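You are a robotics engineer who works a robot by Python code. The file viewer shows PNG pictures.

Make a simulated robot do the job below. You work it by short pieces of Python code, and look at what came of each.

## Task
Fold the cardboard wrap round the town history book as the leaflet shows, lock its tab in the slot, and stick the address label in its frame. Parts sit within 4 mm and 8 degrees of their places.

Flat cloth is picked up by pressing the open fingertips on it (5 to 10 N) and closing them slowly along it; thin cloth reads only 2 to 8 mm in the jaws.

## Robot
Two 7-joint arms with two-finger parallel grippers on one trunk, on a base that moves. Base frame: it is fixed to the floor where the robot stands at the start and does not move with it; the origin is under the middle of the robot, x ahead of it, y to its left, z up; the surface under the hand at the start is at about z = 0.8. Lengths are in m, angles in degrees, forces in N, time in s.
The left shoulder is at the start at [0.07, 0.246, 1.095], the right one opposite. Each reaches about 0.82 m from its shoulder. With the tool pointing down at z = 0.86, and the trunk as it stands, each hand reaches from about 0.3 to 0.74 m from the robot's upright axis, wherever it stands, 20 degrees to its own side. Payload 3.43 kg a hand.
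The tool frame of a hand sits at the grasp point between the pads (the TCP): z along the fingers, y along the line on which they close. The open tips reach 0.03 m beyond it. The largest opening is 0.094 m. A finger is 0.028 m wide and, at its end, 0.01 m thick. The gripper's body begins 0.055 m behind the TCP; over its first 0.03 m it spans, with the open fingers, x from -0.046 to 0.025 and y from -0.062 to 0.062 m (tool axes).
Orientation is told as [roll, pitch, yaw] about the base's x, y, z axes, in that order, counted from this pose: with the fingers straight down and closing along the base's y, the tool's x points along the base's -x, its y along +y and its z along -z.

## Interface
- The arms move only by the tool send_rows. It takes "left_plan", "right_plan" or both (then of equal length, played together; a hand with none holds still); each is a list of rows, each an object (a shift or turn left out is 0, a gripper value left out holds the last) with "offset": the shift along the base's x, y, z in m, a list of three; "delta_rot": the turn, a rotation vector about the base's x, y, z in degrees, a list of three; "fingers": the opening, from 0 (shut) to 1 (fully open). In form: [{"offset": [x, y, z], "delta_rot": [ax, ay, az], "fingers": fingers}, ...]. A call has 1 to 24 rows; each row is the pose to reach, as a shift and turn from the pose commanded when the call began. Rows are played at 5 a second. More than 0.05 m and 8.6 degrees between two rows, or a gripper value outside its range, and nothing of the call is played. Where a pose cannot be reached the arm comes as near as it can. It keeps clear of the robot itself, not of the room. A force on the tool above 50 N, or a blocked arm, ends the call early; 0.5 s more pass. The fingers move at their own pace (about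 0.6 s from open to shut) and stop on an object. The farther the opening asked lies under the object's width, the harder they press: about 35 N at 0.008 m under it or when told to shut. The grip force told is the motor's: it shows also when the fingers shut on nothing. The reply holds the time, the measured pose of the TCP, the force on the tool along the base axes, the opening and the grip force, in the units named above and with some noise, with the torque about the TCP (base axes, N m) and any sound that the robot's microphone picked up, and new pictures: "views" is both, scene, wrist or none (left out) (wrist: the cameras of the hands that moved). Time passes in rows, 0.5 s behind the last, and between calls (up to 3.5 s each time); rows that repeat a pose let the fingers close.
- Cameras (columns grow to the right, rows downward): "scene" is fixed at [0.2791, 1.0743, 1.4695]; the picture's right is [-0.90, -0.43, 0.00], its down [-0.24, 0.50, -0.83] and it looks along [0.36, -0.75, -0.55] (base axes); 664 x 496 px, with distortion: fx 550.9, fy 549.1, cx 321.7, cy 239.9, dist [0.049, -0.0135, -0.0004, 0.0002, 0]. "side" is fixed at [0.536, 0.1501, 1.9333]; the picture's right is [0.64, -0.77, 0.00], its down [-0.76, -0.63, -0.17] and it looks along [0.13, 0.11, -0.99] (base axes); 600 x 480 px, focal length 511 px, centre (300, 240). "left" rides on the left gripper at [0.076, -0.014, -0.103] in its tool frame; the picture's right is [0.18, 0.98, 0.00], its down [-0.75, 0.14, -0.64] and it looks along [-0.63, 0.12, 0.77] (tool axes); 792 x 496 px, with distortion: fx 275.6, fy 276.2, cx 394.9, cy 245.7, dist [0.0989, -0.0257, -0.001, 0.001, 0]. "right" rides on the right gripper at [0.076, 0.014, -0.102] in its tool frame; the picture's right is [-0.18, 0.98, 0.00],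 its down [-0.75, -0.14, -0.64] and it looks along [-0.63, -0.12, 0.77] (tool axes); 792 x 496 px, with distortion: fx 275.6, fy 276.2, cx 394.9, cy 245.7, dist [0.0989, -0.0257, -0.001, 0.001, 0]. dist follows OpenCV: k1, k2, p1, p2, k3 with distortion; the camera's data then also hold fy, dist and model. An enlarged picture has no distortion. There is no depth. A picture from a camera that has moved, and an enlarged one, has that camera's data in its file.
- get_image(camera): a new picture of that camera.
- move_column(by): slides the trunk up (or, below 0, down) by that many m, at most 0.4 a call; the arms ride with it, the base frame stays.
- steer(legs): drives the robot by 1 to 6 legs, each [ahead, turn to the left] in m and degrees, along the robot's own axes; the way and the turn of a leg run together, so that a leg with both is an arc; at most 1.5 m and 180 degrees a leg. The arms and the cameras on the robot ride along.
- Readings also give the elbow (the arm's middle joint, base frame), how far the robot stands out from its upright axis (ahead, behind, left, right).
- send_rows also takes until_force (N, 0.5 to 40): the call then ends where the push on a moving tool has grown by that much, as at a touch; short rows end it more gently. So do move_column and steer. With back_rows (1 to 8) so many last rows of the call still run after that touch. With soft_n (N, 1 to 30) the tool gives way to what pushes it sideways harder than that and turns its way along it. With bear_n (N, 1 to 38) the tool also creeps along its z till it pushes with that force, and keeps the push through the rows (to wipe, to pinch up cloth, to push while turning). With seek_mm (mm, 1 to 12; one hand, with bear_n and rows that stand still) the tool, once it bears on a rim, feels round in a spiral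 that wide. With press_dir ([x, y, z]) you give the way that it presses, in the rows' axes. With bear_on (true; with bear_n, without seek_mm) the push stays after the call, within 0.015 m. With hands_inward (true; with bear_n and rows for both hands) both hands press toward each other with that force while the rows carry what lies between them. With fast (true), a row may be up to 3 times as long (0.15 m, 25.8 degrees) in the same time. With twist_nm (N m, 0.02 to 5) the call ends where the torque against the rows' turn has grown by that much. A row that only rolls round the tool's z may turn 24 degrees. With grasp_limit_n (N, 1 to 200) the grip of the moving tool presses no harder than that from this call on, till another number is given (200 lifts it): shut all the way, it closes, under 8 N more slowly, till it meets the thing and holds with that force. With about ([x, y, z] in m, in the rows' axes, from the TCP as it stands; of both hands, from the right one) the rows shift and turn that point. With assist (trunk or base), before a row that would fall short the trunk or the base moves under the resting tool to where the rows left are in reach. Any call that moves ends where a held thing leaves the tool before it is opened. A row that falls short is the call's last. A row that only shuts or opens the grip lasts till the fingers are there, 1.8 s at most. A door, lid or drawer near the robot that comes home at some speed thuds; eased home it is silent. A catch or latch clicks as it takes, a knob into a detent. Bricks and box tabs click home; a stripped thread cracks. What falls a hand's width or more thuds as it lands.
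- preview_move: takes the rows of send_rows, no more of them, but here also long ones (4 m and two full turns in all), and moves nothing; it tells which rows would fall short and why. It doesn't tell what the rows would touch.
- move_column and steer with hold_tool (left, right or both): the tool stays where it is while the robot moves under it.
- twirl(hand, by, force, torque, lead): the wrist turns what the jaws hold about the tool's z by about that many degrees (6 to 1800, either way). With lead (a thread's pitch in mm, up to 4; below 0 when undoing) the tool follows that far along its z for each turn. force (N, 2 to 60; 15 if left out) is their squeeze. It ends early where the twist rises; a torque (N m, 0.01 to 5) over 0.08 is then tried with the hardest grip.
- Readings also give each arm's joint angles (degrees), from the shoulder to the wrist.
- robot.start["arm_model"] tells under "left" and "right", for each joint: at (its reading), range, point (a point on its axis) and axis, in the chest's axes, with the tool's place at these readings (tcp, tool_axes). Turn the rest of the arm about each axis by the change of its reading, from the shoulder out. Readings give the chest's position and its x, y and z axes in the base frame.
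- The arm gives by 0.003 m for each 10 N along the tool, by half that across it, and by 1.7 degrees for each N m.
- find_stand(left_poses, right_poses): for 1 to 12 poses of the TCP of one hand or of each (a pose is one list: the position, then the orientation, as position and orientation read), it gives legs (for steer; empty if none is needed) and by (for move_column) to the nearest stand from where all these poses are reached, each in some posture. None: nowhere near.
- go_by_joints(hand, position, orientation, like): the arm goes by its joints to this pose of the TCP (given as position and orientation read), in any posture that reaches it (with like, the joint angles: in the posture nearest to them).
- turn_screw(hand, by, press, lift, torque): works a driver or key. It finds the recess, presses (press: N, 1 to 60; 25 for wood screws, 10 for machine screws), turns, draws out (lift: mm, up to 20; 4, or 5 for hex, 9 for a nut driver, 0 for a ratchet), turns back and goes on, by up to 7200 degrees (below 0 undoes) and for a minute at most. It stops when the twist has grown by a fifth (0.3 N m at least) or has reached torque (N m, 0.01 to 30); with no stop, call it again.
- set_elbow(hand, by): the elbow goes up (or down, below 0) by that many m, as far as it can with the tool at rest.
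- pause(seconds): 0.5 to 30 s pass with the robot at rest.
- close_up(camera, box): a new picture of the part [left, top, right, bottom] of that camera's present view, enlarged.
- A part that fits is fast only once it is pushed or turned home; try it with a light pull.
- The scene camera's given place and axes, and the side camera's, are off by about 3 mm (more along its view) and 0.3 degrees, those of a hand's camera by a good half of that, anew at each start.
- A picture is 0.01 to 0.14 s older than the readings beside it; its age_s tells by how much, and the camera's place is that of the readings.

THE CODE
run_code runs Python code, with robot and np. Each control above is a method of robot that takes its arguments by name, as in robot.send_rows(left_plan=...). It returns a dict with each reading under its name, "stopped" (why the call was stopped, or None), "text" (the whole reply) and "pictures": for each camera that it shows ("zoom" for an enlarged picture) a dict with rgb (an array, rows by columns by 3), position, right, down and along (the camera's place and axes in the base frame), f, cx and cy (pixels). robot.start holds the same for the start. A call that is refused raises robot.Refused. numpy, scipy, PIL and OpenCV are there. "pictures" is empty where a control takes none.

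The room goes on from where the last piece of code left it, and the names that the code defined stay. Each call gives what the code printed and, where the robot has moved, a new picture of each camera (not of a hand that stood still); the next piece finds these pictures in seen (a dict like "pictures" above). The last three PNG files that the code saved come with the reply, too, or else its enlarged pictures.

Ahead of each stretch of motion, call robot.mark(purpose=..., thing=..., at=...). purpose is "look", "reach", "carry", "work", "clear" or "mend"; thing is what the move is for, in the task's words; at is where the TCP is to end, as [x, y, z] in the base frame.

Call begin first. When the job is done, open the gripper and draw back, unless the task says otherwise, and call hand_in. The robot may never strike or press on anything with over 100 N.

Request:
begin()

```text
The code runs in /workdir/runs/start0.
t: 0.0
left_position: [0.4455, 0.3936, 1.075]
left_orientation: [0.0, 0.0, 0.0]
left_ft_force: [-0.6, 0.5, 0.1]
left_moment: [0.05, 0.01, 0.0]
left_finger_gap: 0.0939
left_gripper_force: 0.0
left_joint angles: [166.8, -2.8, -26.0, 102.8, 31.3, -78.8, -6.2]
left_elbow: [0.1637, 0.2463, 1.3702]
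right_position: [0.5287, -0.0278, 1.1447]
right_orientation: [0.0, 0.1, -0.1]
right_ft_force: [0.0, -0.5, -0.5]
right_moment: [0.0, 0.0, -0.02]
right_finger_gap: 0.094
right_gripper_force: 0.1
right_joint angles: [149.8, -8.2, 29.4, 63.6, 24.7, -104.2, 62.7]
right_elbow: [0.2352, -0.1919, 1.3267]
trunk travel left (down, up): [-0.675, 0.165]
robot x, y, heading: [-0.0013, -0.0012, 0.0]
stands out: [0.587, 0.272, 0.455, 0.309]
chest position: [0.0012, 0.0003, 1.0943]
chest axes: [[1.0, 0.0, -0.0001], [0.0, 1.0, -0.0001], [0.0001, 0.0001, 1.0]]
at 0 s; pictures: scene, right, left, side
```

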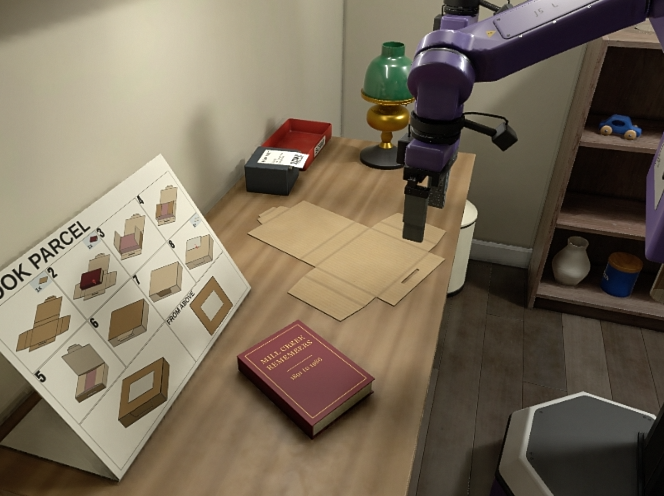

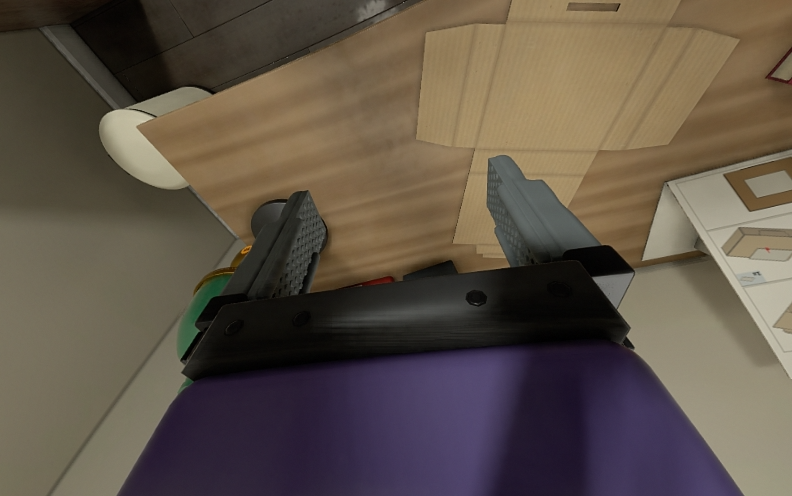

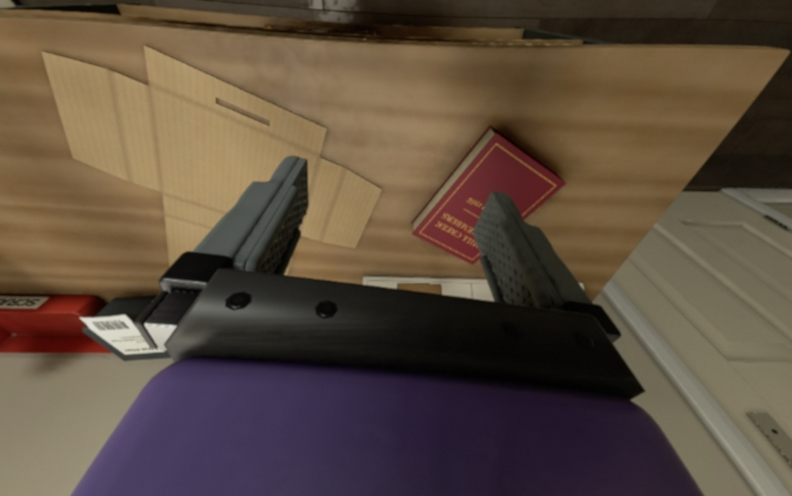

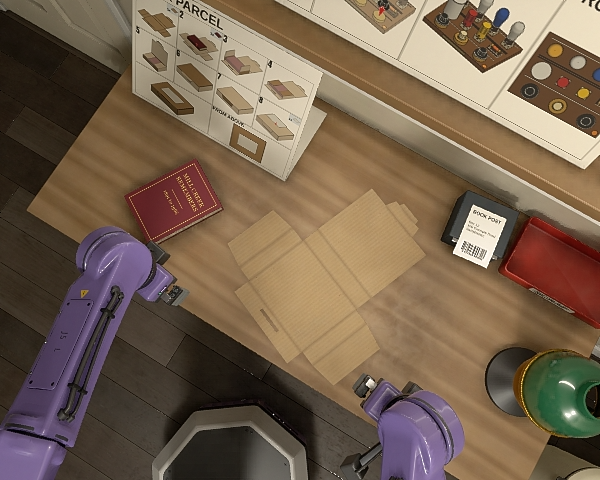

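```python
from PIL import Image
import cv2
def save(p,name):
    Image.fromarray(p['rgb']).save(name)
r=robot.close_up(camera='scene',box=[0,140,260,490]); save(r['pictures']['zoom'],'a.png')
print(r['pictures']['zoom']['rgb'].shape, {k:v for k,v in r['pictures']['zoom'].items() if k!='rgb'})
r=robot.close_up(camera='side',box=[120,0,330,190]); save(r['pictures']['zoom'],'b.png')
r=robot.close_up(camera='side',box=[210,170,440,400]); save(r['pictures']['zoom'],'c.png')
print(robot.start.keys())
print(robot.start['arm_model'])
for k,p in robot.start['pictures'].items(): print(k,{a:b for a,b in p.items() if a!='rgb'})
```

```text
(498, 664, 3) {'position': array([0.2791, 1.0743, 1.4695]), 'right': array([-0.9013, -0.4331,  0.    ]), 'down': array([-0.2403,  0.5001, -0.8319]), 'along': array([ 0.3603, -0.7499, -0.5549]), 'f': 787.1, 'cx': 489.3, 'cy': 142.8, 'age_s': 0.059}
dict_keys(['stopped', 'text', 't', 'left_position', 'left_orientation', 'left_ft_force', 'left_moment', 'left_finger_gap', 'left_gripper_force', 'left_joint angles', 'left_elbow', 'right_position', 'right_orientation', 'right_ft_force', 'right_moment', 'right_finger_gap', 'right_gripper_force', 'right_joint angles', 'right_elbow', 'trunk travel left (down, up)', 'robot x, y, heading', 'stands out', 'chest position', 'chest axes', 'pictures', 'arm_model'])
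{'left': {'at': [166.8, -2.84, -26.02, 102.83, 31.34, -78.76, -6.22], 'range': [[-66.0, 170.0], [-23.0, 147.0], [-147.0, 147.0], [2.0, 144.0], [-164.0, 164.0], [-164.0, 164.0], [-172.0, 172.0]], 'point': [[0.0699, 0.1769, 0.0001], [0.0699, 0.2462, 0.0001], [0.0896, 0.2418, 0.0846], [0.1619, 0.2448, 0.2762], [0.2607, 0.2931, 0.2608], [0.4443, 0.3928, 0.171], [0.4444, 0.3928, 0.116]], 'axis': [[0.0, -1.0, -0.0001], [-0.9736, 0.0, 0.2281], [-0.2279, 0.0497, -0.9724], [-0.417, 0.8975, 0.1436], [-0.8074, -0.4383, 0.3951], [0.0926, -0.861, 0.5], [-0.0014, -0.0003, 1.0]], 'slides': [False, False, False, False, False, False, False], 'tcp': [0.4446, 0.3929, -0.019], 'tool_axes': [[-1.0, 0.0007, -0.0014], [0.0007, 1.0, 0.0003], [0.0014, 0.0003, -1.0]]}, 'right': {'at': [149.83, -8.17, 29.41, 63.62, 24.66, -104.21, 62.7], 'range': [[-66.0, 170.0], [-23.0, 147.0], [-147.0, 147.0], [2.0, 144.0], [-164.0, 164.0], [-164.0, 164.0], [-172.0, 172.0]], 'point': [[0.0699, -0.1772, 0.0001], [0.0699, -0.2464, 0.0001], [0.1131, -0.2341, 0.0744], [0.2352, -0.1909, 0.2331], [0.3314, -0.1401, 0.2553], [0.528, -0.0267, 0.2404], [0.528, -0.0267, 0.1854]], 'axis': [[0.0, -1.0, -0.0001], [0.8646, 0.0001, -0.5024], [0.4973, 0.142, 0.8559], [-0.4868, 0.8622, 0.1399], [0.8643, 0.4986, -0.0658], [0.7697, -0.397, -0.5], [0.0003, 0.0, -1.0]], 'slides': [False, False, False, False, False, False, False], 'tcp': [0.528, -0.0267, 0.0504], 'tool_axes': [[-1.0, -0.0001, -0.0003], [-0.0001, 1.0, 0.0], [0.0003, 0.0, -1.0]]}}
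scene {'position': array([0.2791, 1.0743, 1.4695]), 'right': array([-0.9013, -0.4331,  0.    ]), 'down': array([-0.2403,  0.5001, -0.8319]), 'along': array([ 0.3603, -0.7499, -0.5549]), 'f': 550.9, 'cx': 321.7, 'cy': 239.9, 'fy': 549.1, 'dist': array([ 0.049 , -0.0135, -0.0004,  0.0002,  0.    ]), 'model': 'radial', 'age_s': 0.059}
right {'position': array([ 0.4529, -0.0123,  1.2471]), 'right': array([ 1.842e-01,  9.829e-01, -3.000e-04]), 'down': array([ 0.7544, -0.1413,  0.641 ]), 'along': array([ 0.6299, -0.1183, -0.7676]), 'f': 275.6, 'cx': 394.9, 'cy': 245.7, 'fy': 276.2, 'dist': array([ 0.0989, -0.0257, -0.001 ,  0.001 ,  0.    ]), 'model': 'radial', 'age_s': 0.056}
left {'position': array([0.3673, 0.3791, 1.1769]), 'right': array([-1.828e-01,  9.831e-01, -2.000e-04]), 'down': array([0.7545, 0.1405, 0.641 ]), 'along': array([ 0.6303,  0.117 , -0.7675]), 'f': 275.6, 'cx': 394.9, 'cy': 245.7, 'fy': 276.2, 'dist': array([ 0.0989, -0.0257, -0.001 ,  0.001 ,  0.    ]), 'model': 'radial', 'age_s': 0.054}
side {'position': array([0.536 , 0.1501, 1.9333]), 'right': array([ 0.6375, -0.7705,  0.    ]), 'down': array([-0.7596, -0.6284, -0.1677]), 'along': array([ 0.1292,  0.1069, -0.9858]), 'f': 510.7, 'cx': 300.0, 'cy': 240.0, 'age_s': 0.061}
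at 0 s; pictures: a.png, b.png, c.png
```

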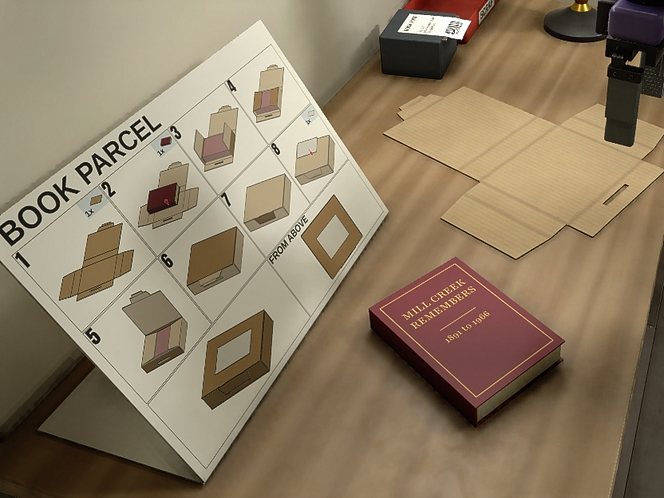

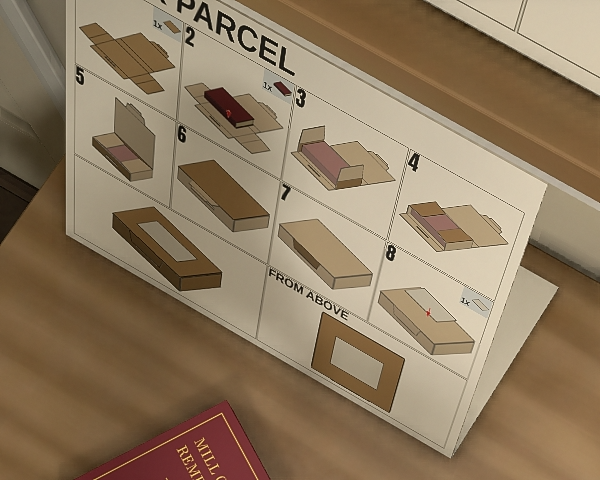

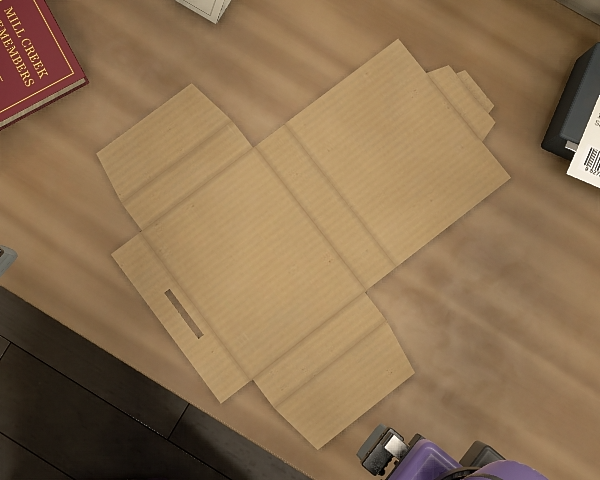

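```python
def zoom(cam,box,name=None):
    p=robot.close_up(camera=cam,box=box)['pictures']['zoom']
    if name: save(p,name)
    return p
zoom('scene',[10,240,130,360],'a.png');zoom('scene',[110,170,230,290],'b.png');zoom('scene',[60,300,190,440],'c.png')
```

```text
at 0 s; pictures: a.png, b.png, c.png
```

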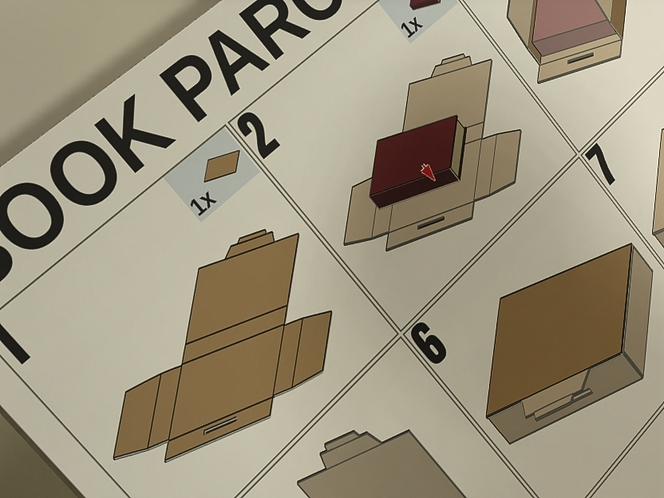

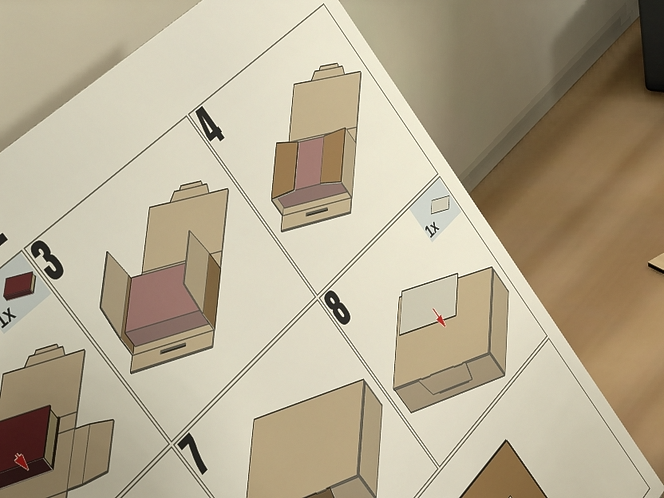

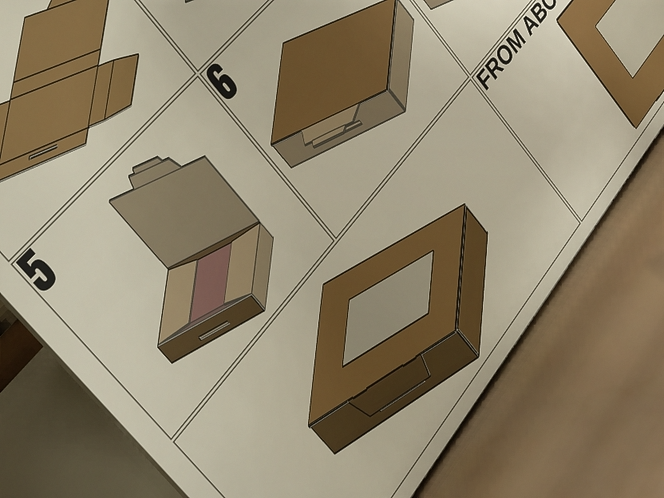

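```python
zoom('side',[130,0,230,80],'a.png');zoom('side',[210,40,320,130],'b.png');zoom('side',[140,50,260,146],'c.png')
```

```text
at 0 s; pictures: a.png, b.png, c.png
```

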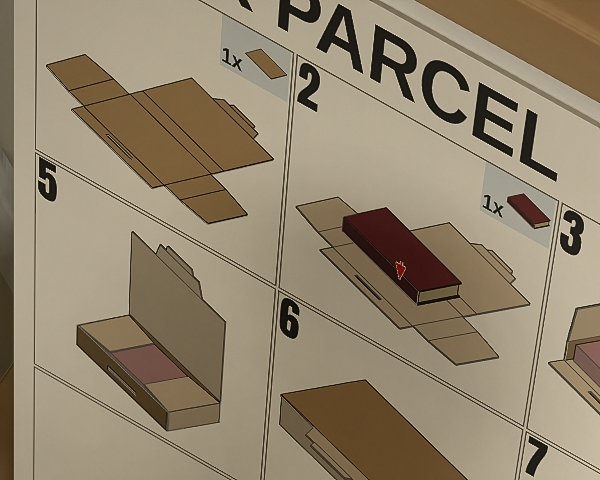

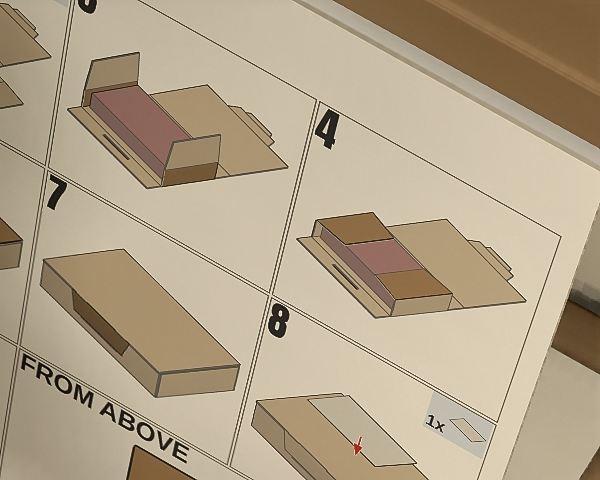

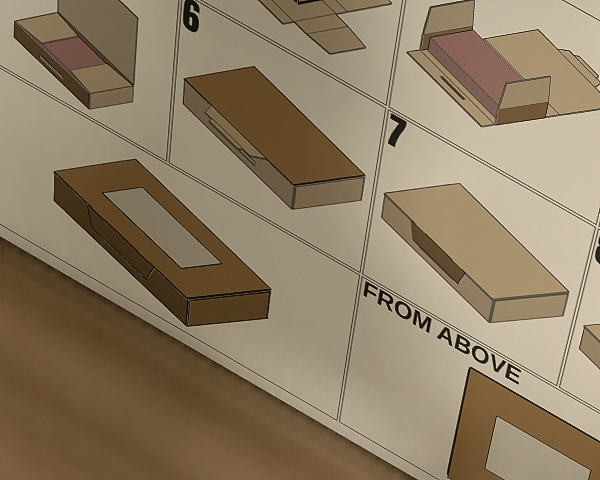

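```python
zoom('scene',[95,290,165,350],'a.png');zoom('scene',[135,250,205,310],'b.png');zoom('scene',[105,350,185,435],'c.png')
```

```text
at 0 s; pictures: a.png, b.png, c.png
```

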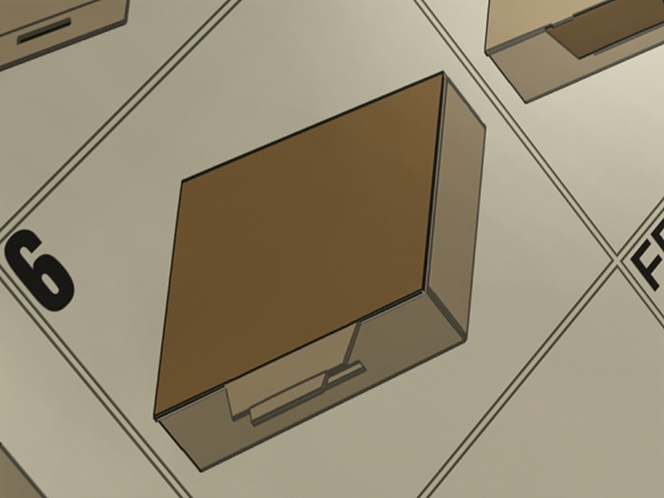

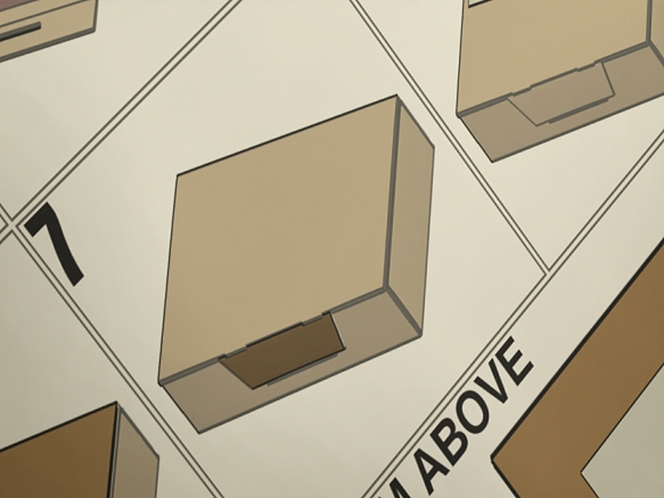

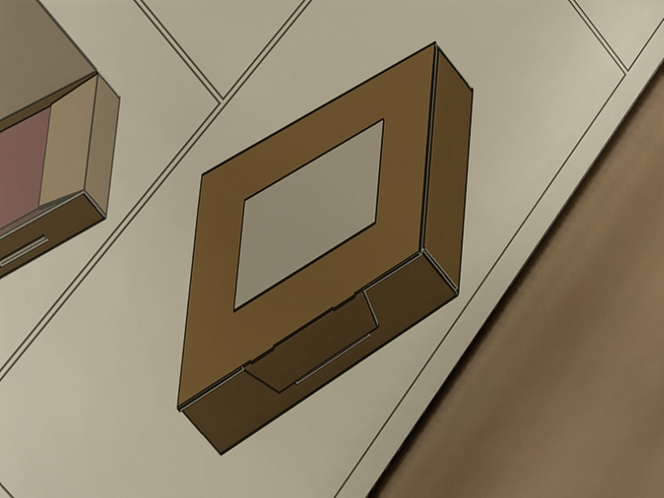

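```python
zoom('side',[420,170,540,280],'a.png');zoom('scene',[225,115,345,205],'b.png');zoom('side',[110,145,240,255],'c.png')
```

```text
at 0 s; pictures: a.png, b.png, c.png
```

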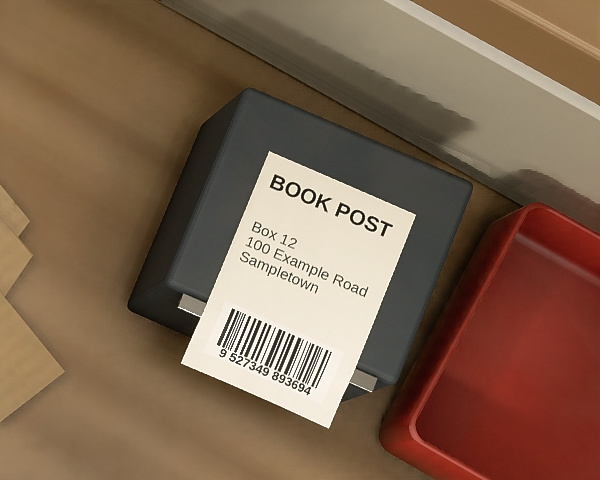

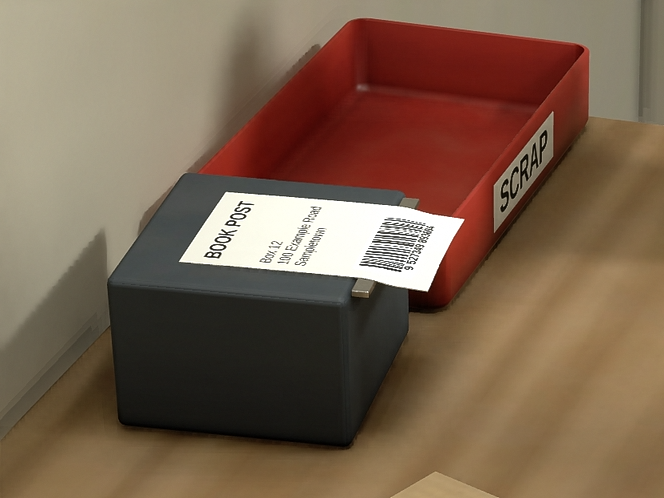

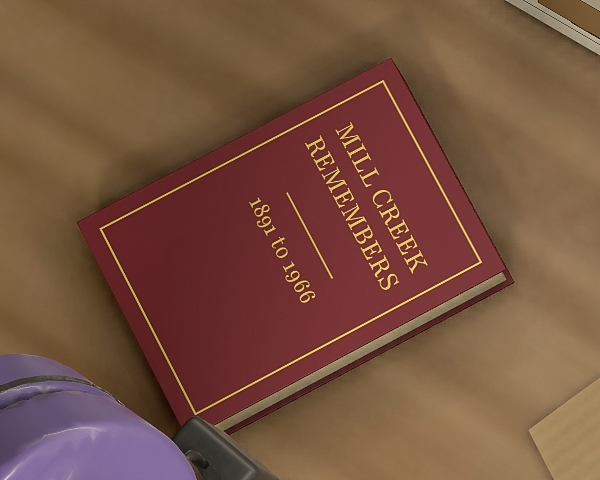

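```python
from scipy.spatial.transform import Rotation as Rot
def ray(p,u,v):
    if 'dist' in p and p.get('dist') is not None and np.any(p['dist']):
        K=np.array([[p['f'],0,p['cx']],[0,p.get('fy',p['f']),p['cy']],[0,0,1]])
        x,y=cv2.undistortPoints(np.array([[[u,v]]],float),K,np.array(p['dist'],float))[0,0]
    else:
        x=(u-p['cx'])/p['f']; y=(v-p['cy'])/p.get('fy',p['f'])
    d=np.array(p['along'])+x*np.array(p['right'])+y*np.array(p['down'])
    return np.array(p['position']),d/np.linalg.norm(d)
def onz(p,u,v,z):
    o,d=ray(p,u,v); return o+d*(z-o[2])/d[2]
def proj(p,P):
    P=np.atleast_2d(P)-p['position']
    x=P@p['right'];y=P@p['down'];z=P@p['along']
    x=x/z;y=y/z
    if 'dist' in p and p.get('dist') is not None:
        k1,k2,p1,p2,k3=p['dist']; r2=x*x+y*y; f=1+k1*r2+k2*r2**2+k3*r2**3
        x,y=x*f+2*p1*x*y+p2*(r2+2*x*x), y*f+p1*(r2+2*y*y)+2*p2*x*y
    return np.stack([x*p['f']+p['cx'],y*p.get('fy',p['f'])+p['cy']],-1)
def tri(*obs):
    A=np.zeros((3,3));b=np.zeros(3);R=[]
    for p,u,v in obs:
        o,d=ray(p,u,v);M=np.eye(3)-np.outer(d,d);A+=M;b+=M@o;R.append((o,M))
    X=np.linalg.solve(A,b)
    return X,[round(float(np.linalg.norm(M@(X-o))),4) for o,M in R]
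np.set_printoptions(precision=4,suppress=True)
zs=zoom('side',[215,175,435,395],'a.png'); zc=zoom('scene',[235,180,455,340],'b.png')
print(zs['rgb'].shape,zc['rgb'].shape)
zb=zoom('scene',[225,305,385,445],'c.png')
```

```text
(480, 600, 3) (498, 664, 3)
at 0 s; pictures: a.png, b.png, c.png
```

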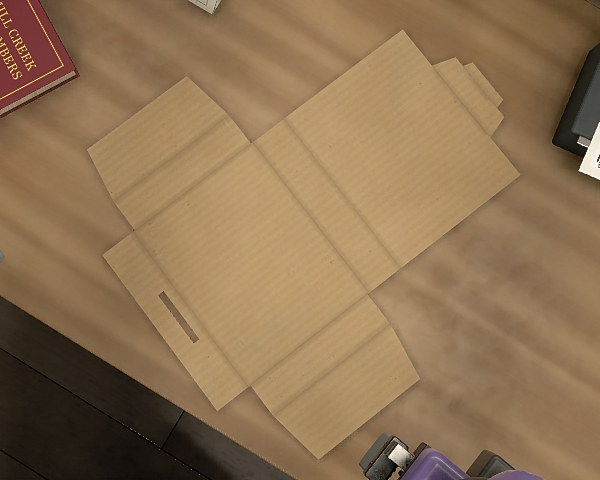

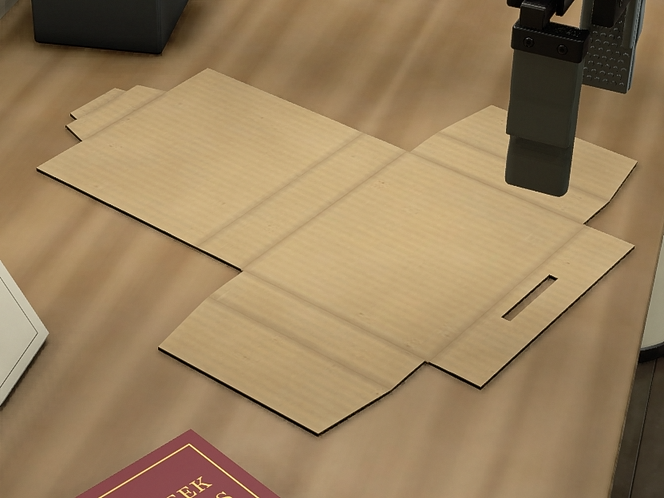

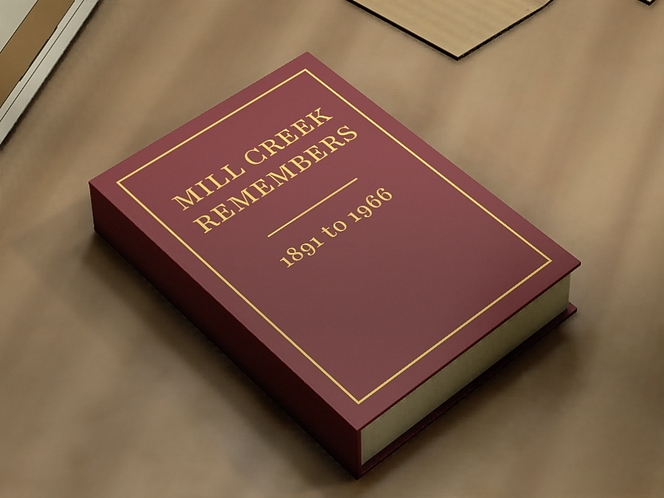

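```python
pairs={'lidL':((402,30),(37,169)),'lidR':((520,175),(208,68)),'Lfar':((187,76),(159,348)),'Lnear':((87,150),(318,432)),
'frontL':((102,255),(481,386)),'frontR':((218,411),(634,245)),'Rnear':((319,459),(637,161)),'Rfar':((420,379),(492,105)),
'baseFL':((134,230),(426,361)),'baseBL':((251,142),(242,270))}
for k,(a,b) in pairs.items():
    X,e=tri((zs,*a),(zc,*b));print(k,X,e)
zbs=zoom('side',[110,145,240,255])
bp={'TL':((392,58),(89,182)),'TR':((505,270),(307,52)),'BL':((78,222),(358,430))}
for k,(a,b) in bp.items():
    X,e=tri((zbs,*a),(zb,*b));print(k,X,e)
```

```text
lidL [0.8769 0.2207 0.8016] [0.0038, 0.0038]
lidR [0.8329 0.0325 0.8014] [0.0044, 0.0044]
Lfar [0.6964 0.3631 0.8004] [0.003, 0.003]
Lnear [0.5719 0.3924 0.8016] [0.0019, 0.0019]
frontL [0.4997 0.3102 0.8006] [0.0025, 0.0025]
frontR [0.4555 0.1207 0.7982] [0.003, 0.003]
Rnear [0.4828 0.0143 0.7978] [0.0038, 0.0038]
Rfar [ 0.6068 -0.0149  0.7988] [0.0041, 0.0041]
baseFL [0.5393 0.3016 0.7999] [0.0028, 0.0028]
baseBL [0.685  0.2673 0.8014] [0.003, 0.003]
TL [0.6735 0.5684 0.8298] [0.0019, 0.0019]
TR [0.6261 0.4499 0.8292] [0.0018, 0.0018]
BL [0.5065 0.6344 0.8292] [0.0015, 0.0015]
at 0 s; pictures: 020_zoom.png
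```

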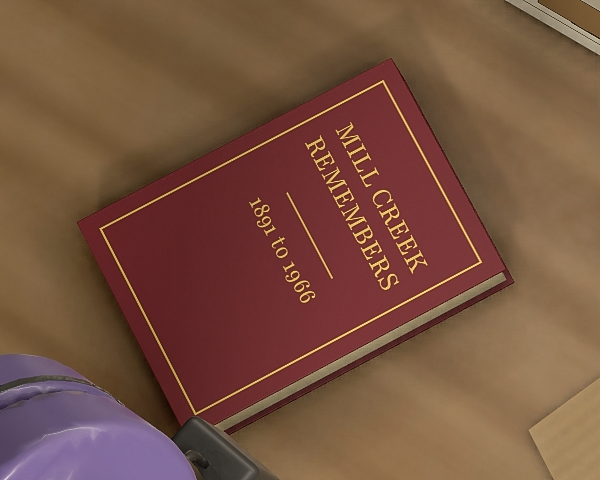

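```python
zf=zoom('scene',[385,160,465,250],'a.png')
zoom('scene',[240,190,320,250],'b.png')
zoom('scene',[330,250,450,330],'c.png')
```

```text
at 0 s; pictures: a.png, b.png, c.png
```

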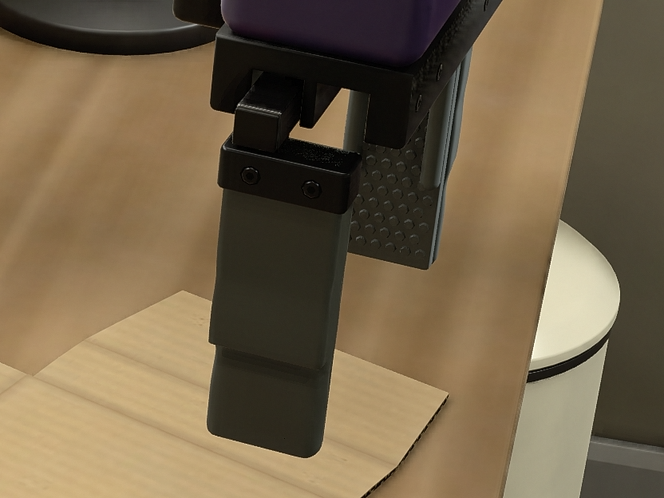

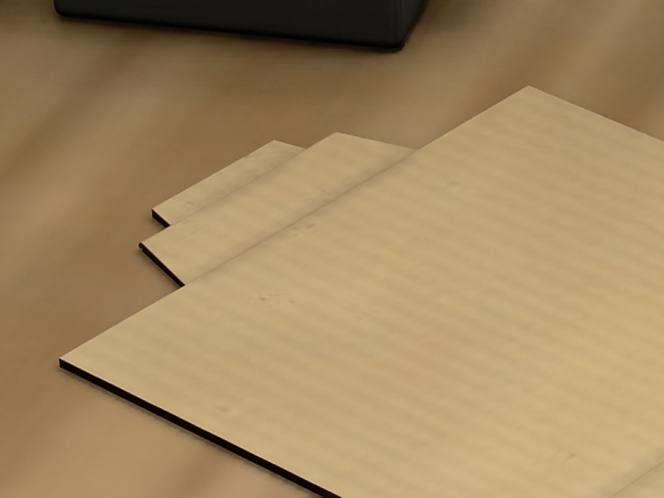

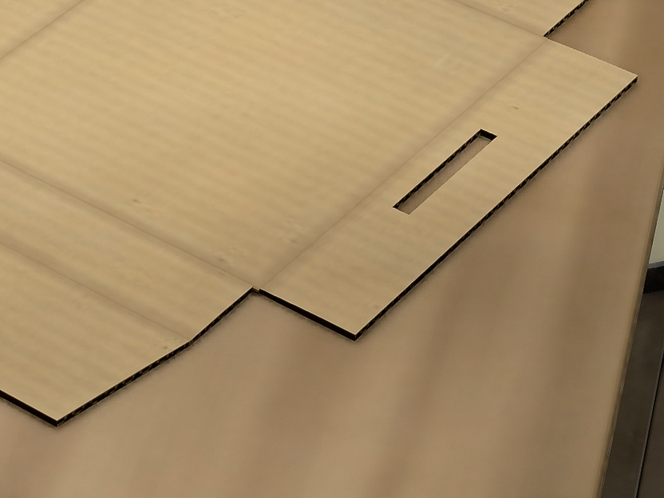

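```python
zr=zoom('right',[400,0,760,280],'a.png')
zl=zoom('left',[30,20,400,290],'b.png')
zlb=zoom('left',[390,100,610,280],'c.png')
```

```text
at 0 s; pictures: a.png, b.png, c.png
```

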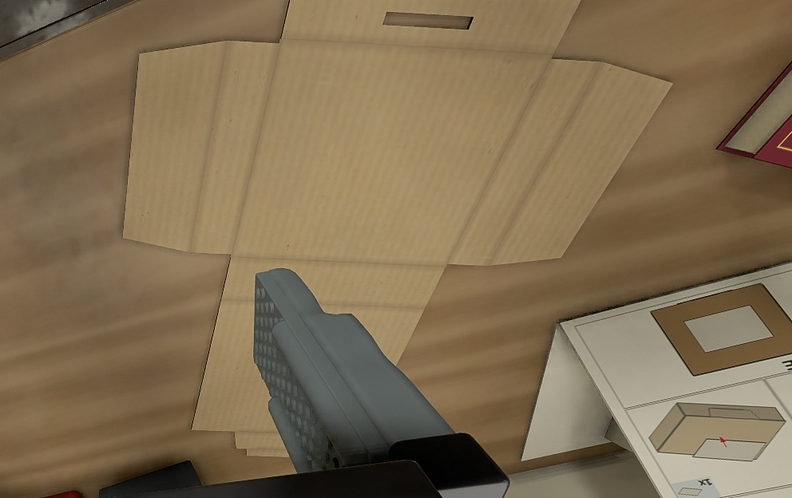

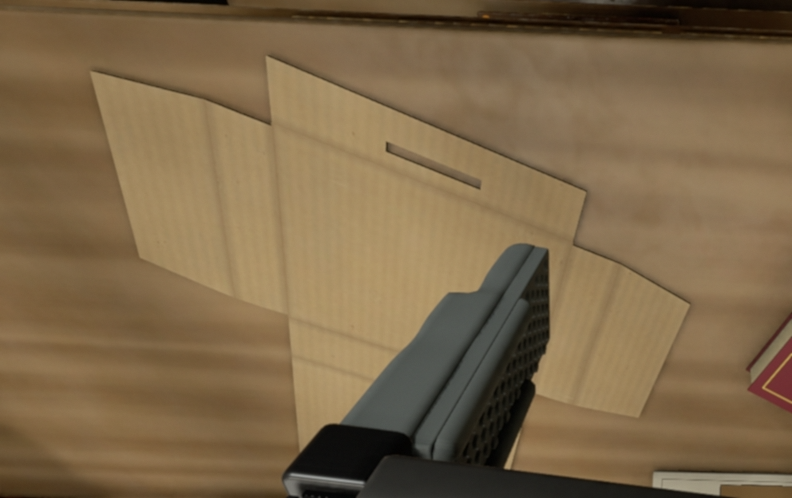

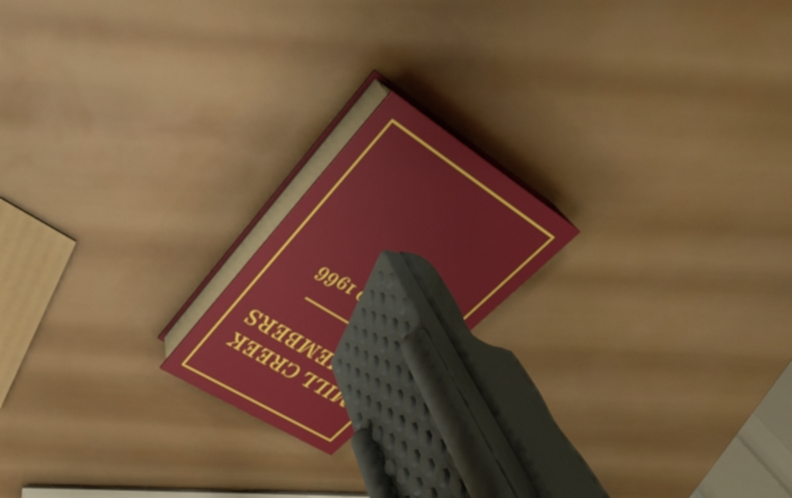

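```python
from scipy.optimize import least_squares
OBS=[] # (cam, pic, name, u, v)
def add(cam,p,d):
    for k,(u,v) in d.items(): OBS.append((cam,p,k,u,v))
add('side',zs,{k:v[0] for k,v in pairs.items()}); add('scene',zc,{k:v[1] for k,v in pairs.items()})
add('side',zs,{'baseFR':(251,386),'baseBR':(369,294),'tabL':(457,57),'tabR':(504,117),'tonL':(474,62),'tonR':(503,99),'tab0L':(432,66),'tab0R':(491,136),'slotFL':(158,295),'slotFR':(193,344),'slotBL':(164,291),'slotBR':(199,340)})
add('scene',zc,{'baseFR':(585,224),'baseBR':(412,151),'tabL':(66,125),'tabR':(137,86),'tonL':(70,112),'tonR':(115,88),'tab0L':(82,140),'tab0R':(168,92),'slotFL':(508,321),'slotFR':(558,279),'slotBL':(501,316),'slotBR':(550,275)})
add('right',zr,{'Rnear':(139,53),'Rfar':(123,237),'Lnear':(672,83),'Lfar':(563,258),'baseFL':(552,58),'baseBL':(447,264),'baseFR':(279,42),'baseBR':(231,254),'lidR':(192,429),'slotFR':(387,12),'slotFL':(474,16),'slotBL':(470,29),'slotBR':(383,25)})
add('left',zl,{'Rnear':(91,71),'Rfar':(139,257),'Lnear':(690,304),'Lfar':(639,417),'frontR':(266,55),'frontL':(587,191),'baseFL':(573,245),'baseFR':(271,125),'slotFR':(386,141),'slotFL':(482,180),'slotBL':(481,190),'slotBR':(386,153)})
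add('side',zbs,{'bTL':(392,58),'bTR':(505,270),'bBL':(78,222)})
add('scene',zb,{'bTL':(89,182),'bTR':(307,52),'bBL':(358,430),'bBR':(581,263),'gTL':(117,182),'gTR':(306,69),'gBL':(359,403),'gBR':(551,260)})
add('side',zbs,{'gTL':(384,81),'gTR':(481,261),'gBL':(100,229),'gBR':(195,414)})
add('left',zlb,{'bTL':(332,454),'bTR':(160,367),'bBL':(580,231),'bBR':(391,91),'gTL':(333,440),'gTR':(183,364),'gBL':(554,237),'gBR':(393,121)})
def corr(p,d):
    # d: camera-frame translation (3) and rotation (3, rad)
    Rm=np.stack([p['right'],p['down'],p['along']],1)
    U,_,Vt=np.linalg.svd(Rm);Rm=U@Vt
    q=dict(p); q['position']=np.array(p['position'])+Rm@d[:3]
    R2=Rm@Rot.from_rotvec(d[3:]).as_matrix()
    q['right'],q['down'],q['along']=R2.T
    return q
CAMS=['side','scene','left','right']
FIX={}
def BA(verbose=True):
    names=sorted({o[2] for o in OBS if o[2] not in FIX})
    X0=[]
    for n in names:
        ob=[(o[1],o[3],o[4]) for o in OBS if o[2]==n]
        X0.append(tri(*ob)[0] if len(ob)>1 else onz(*ob[0],0.8))
    x0=np.r_[np.zeros(24),0.803,0.83,np.ravel(X0)]
    def res(x):
        r=[];D={c:x[6*i:6*i+6] for i,c in enumerate(CAMS)}
        P={n:x[26+3*i:29+3*i] for i,n in enumerate(names)};P.update(FIX)
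        for c,p,n,u,v in OBS: r+=list((proj(corr(p,D[c]),P[n])[0]-[u,v])/1.0)
        for c in CAMS:
            s=1 if c in('side','scene') else 0.55
            r+=list(D[c]/(s*np.array([.003,.003,.005,.0052,.0052,.0052])))
        for n in names:
            if n[0] in 'bg' and not n.startswith('base'): r.append((P[n][2]-x[25])/0.0003)
            elif n[0]!='_': r.append((P[n][2]-x[24])/0.0004)
        return np.array(r)
    s=least_squares(res,x0,x_scale=0.001,loss='soft_l1')
    x=s.x;D={c:x[6*i:6*i+6] for i,c in enumerate(CAMS)};P={n:x[26+3*i:29+3*i] for i,n in enumerate(names)}
    if verbose:
        for c in CAMS: print(c,D[c][:3]*1000,np.degrees(D[c][3:]))
        print('z',x[24:26],'rms',np.sqrt(np.mean(s.fun[:2*len(OBS)]**2)))
        cov=np.linalg.inv(s.jac.T@s.jac);print('sd',np.sqrt(np.diag(cov))[24:29])
    return D,P
D,P=BA()
for k,v in P.items(): print(k,v)
```

```text
side [-0.9489  0.5141  4.2674] [ 0.0579 -0.1776  0.1055]
scene [-0.3415  3.1924 -1.5915] [ 0.0882 -0.2924 -0.3486]
left [-0.5196  0.9235  1.2055] [-0.1466  0.0254  0.0353]
right [-0.4398  0.0077 -3.8075] [ 0.0325 -0.0209  0.0047]
z [0.8014 0.8294] rms 0.5462320291742634
sd [0.0031 0.0029 0.0024 0.0016 0.0031]
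Lfar [0.6963 0.3685 0.8014]
Lnear [0.5726 0.3964 0.8014]
Rfar [ 0.608  -0.0085  0.8015]
Rnear [0.4843 0.0207 0.8013]
bBL [0.5063 0.6381 0.8293]
bBR [0.4599 0.5196 0.8292]
bTL [0.6732 0.5728 0.8293]
bTR [0.6262 0.4541 0.8293]
baseBL [0.6856 0.2718 0.8013]
baseBR [0.64   0.0825 0.8014]
baseFL [0.5404 0.3058 0.8012]
baseFR [0.4958 0.1166 0.8012]
frontL [0.5005 0.3145 0.8014]
frontR [0.4568 0.1264 0.8013]
gBL [0.5113 0.6269 0.8295]
gBR [0.4716 0.5251 0.8296]
gTL [0.6616 0.5678 0.8294]
gTR [0.6215 0.466  0.8295]
lidL [0.8773 0.2263 0.8013]
lidR [0.8337 0.0386 0.8014]
slotBL [0.5126 0.2436 0.8016]
slotBR [0.499  0.1852 0.8014]
slotFL [0.506  0.245  0.8014]
slotFR [0.4923 0.1867 0.8013]
tab0L [0.8676 0.1782 0.8014]
tab0R [0.8457 0.0856 0.8013]
tabL [0.8908 0.1642 0.8013]
tabR [0.8715 0.0881 0.8013]
tonL [0.8978 0.147  0.8014]
tonR [0.8854 0.0997 0.8014]
at 0 s; pictures: none, as the robot has not moved
```

```python
def C(cam,p): return corr(p,D[cam])
ZT=0.7984
c0=np.mean([P[k] for k in('baseFL','baseFR','baseBL','baseBR')],0)
uu=(P['lidL']+P['lidR']-P['frontL']-P['frontR']);vv=P['Lfar']+P['Lnear']-P['Rfar']-P['Rnear']
ang=(np.arctan2(uu[1],uu[0])+np.arctan2(vv[1],vv[0])-np.pi/2)/2
print(c0,np.degrees(ang))
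U=np.array([np.cos(ang),np.sin(ang),0]);V=np.array([-np.sin(ang),np.cos(ang),0]);Z=np.array([0,0,1.])
for k,v in P.items():
    if not(k[0] in 'bg' and not k.startswith('base')): print(k,np.round([(v-c0)@U*1000,(v-c0)@V*1000],1))
def ortho(p,c,u,v,w,h,s,z=None):
    # picture: up = +u, left = +v ; w,h in m ; s m/px
    nx,ny=int(w/s),int(h/s)
    jj,ii=np.meshgrid(np.arange(nx),np.arange(ny))
    Pw=c+(ny/2-ii)[...,None]*s*u+(nx/2-jj)[...,None]*s*v
    uv=proj(p,Pw.reshape(-1,3)).reshape(ny,nx,2).astype(np.float32)
    return cv2.remap(p['rgb'],uv[...,0],uv[...,1],cv2.INTER_CUBIC)
sp=C('side',robot.start['pictures']['side'])
im=ortho(sp,np.array([0.6,0.25,ZT]),np.array([1.,0,0]),np.array([0,1.,0]),1.4,1.0,0.00125)
for x in np.arange(0.2,1.11,0.1):
    i=int(400-(x-0.6)/0.00125);cv2.line(im,(0,i),(im.shape[1],i),(0,255,255),1);cv2.putText(im,'%.1f'%x,(2,i-2),0,0.4,(255,255,255))
for y in np.arange(-0.4,0.91,0.1):
    j=int(560-(y-0.25)/0.00125);cv2.line(im,(j,0),(j,im.shape[0]),(0,255,255),1);cv2.putText(im,'%.1f'%y,(j+2,12),0,0.4,(255,255,255))
Image.fromarray(im).save('a.png')
zls=C('side',zoom('side',[420,170,540,280]));zlc=C('scene',zoom('scene',[225,115,345,205]))
LB={}
for k,a,b in [('farL',(269,151),(180,262)),('farR',(416,214),(225,192)),('nearL',(181,362),(429,290)),('nearR',(330,428),(464,219)),('barL',(178,308),(369,293)),('barR',(372,391),(420,198))]:
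    LB[k],e=tri((zls,*a),(zlc,*b));print(k,LB[k],e)
```

```text
[0.5904 0.1941 0.8013] -13.1686892501998
Lfar [ 63.4 193.9]
Lnear [-63.5 192.9]
Rfar [  63.3 -193.3]
Rnear [ -63.8 -193.1]
baseBL [74.9 97.3]
baseBR [ 73.7 -97.4]
baseFL [-74.2  97.3]
baseFR [-74.5 -97.1]
frontL [-115.    96.7]
frontR [-114.7  -96.4]
lidL [272.   96.7]
lidR [272.3 -96. ]
slotBL [-87.1  30.5]
slotBR [-86.9 -29.5]
slotFL [-93.8  30.3]
slotFR [-93.9 -29.6]
tab0L [273.5  47.6]
tab0R [273.2 -47.5]
tabL [299.3  39.2]
tabR [297.8 -39.2]
tonL [310.1  24.1]
tonR [308.7 -24.7]
farL [0.9639 0.0343 0.8741] [0.0003, 0.0003]
farR [ 0.9841 -0.0388  0.8742] [0.0, 0.0]
nearL [0.8542 0.0049 0.8714] [0.0005, 0.0005]
nearR [ 0.8744 -0.0688  0.8706] [0.0002, 0.0002]
barL [0.8744 0.0221 0.8729] [0.0, 0.0]
barR [ 0.9    -0.0731  0.8743] [0.0005, 0.0005]
at 0 s; pictures: a.png
```

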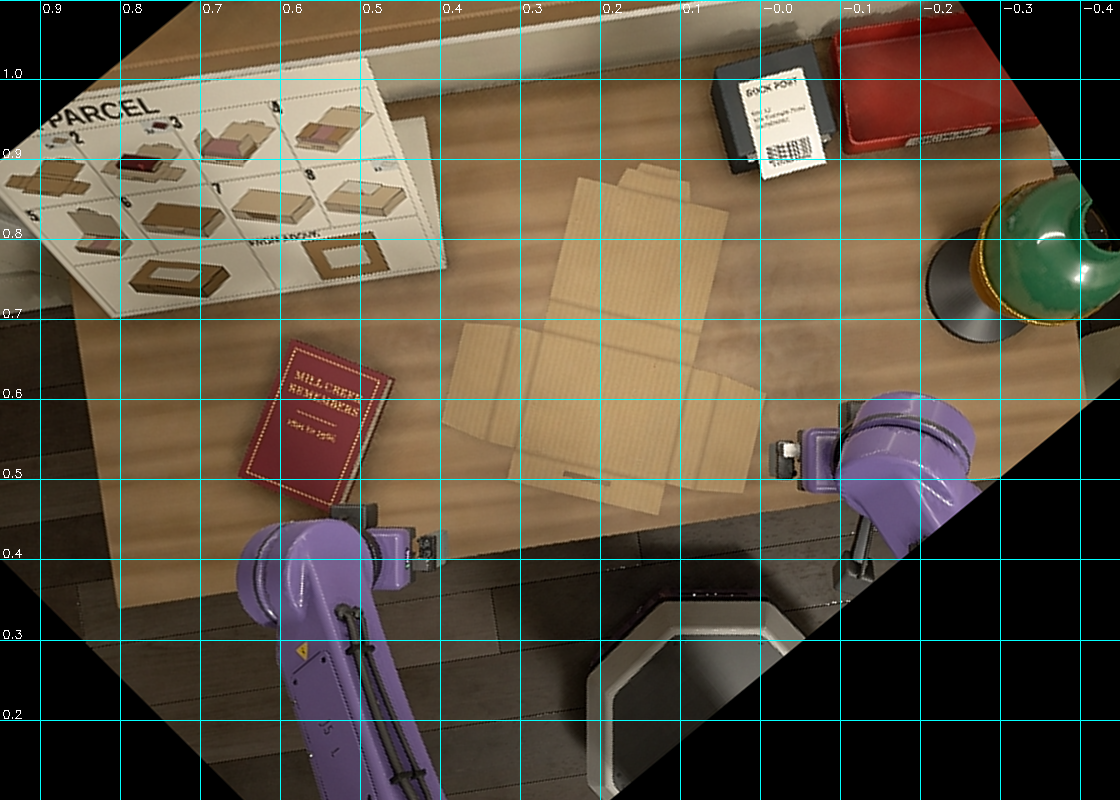

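```python
zoom('right',[470,140,570,220],'a.png')
zoom('right',[250,170,350,250],'b.png')
zs2=C('side',zs)
cc=c0+U*0.1
im=ortho(zs2,cc,U,V,0.44,0.46,0.0005)
Image.fromarray(im).save('c.png')
g=im.astype(float).mean(2)
from scipy.signal import find_peaks
from scipy.ndimage import gaussian_filter1d as gf
pr=gf(g[:,440-70:440+70].mean(1),1.5);pk,_=find_peaks(-pr,prominence=2);print('U',(460-pk)*0.5+100)
pr=gf(g[560:760,:].mean(0),1.5);pk,_=find_peaks(-pr,prominence=3);print('V',(440-pk)*0.5)
```

```text
U [ 310.   299.   272.5  116.5   76.   -77.   -89.  -108.5 -116.5]
V [ 195.5  189.5  182.   174.5  159.5  151.5  144.   134.   123.    97.
   80.5   57.5   50.    42.    34.5   19.    11.5    4.    -3.5  -11.5
  -19.   -26.5  -34.5  -42.   -57.5  -65.   -72.5  -80.5  -95.5 -105.5
 -113.  -121.  -133.  -155.5 -170.5 -178.  -186.  -194. ]
at 0 s; pictures: a.png, b.png, c.png
```

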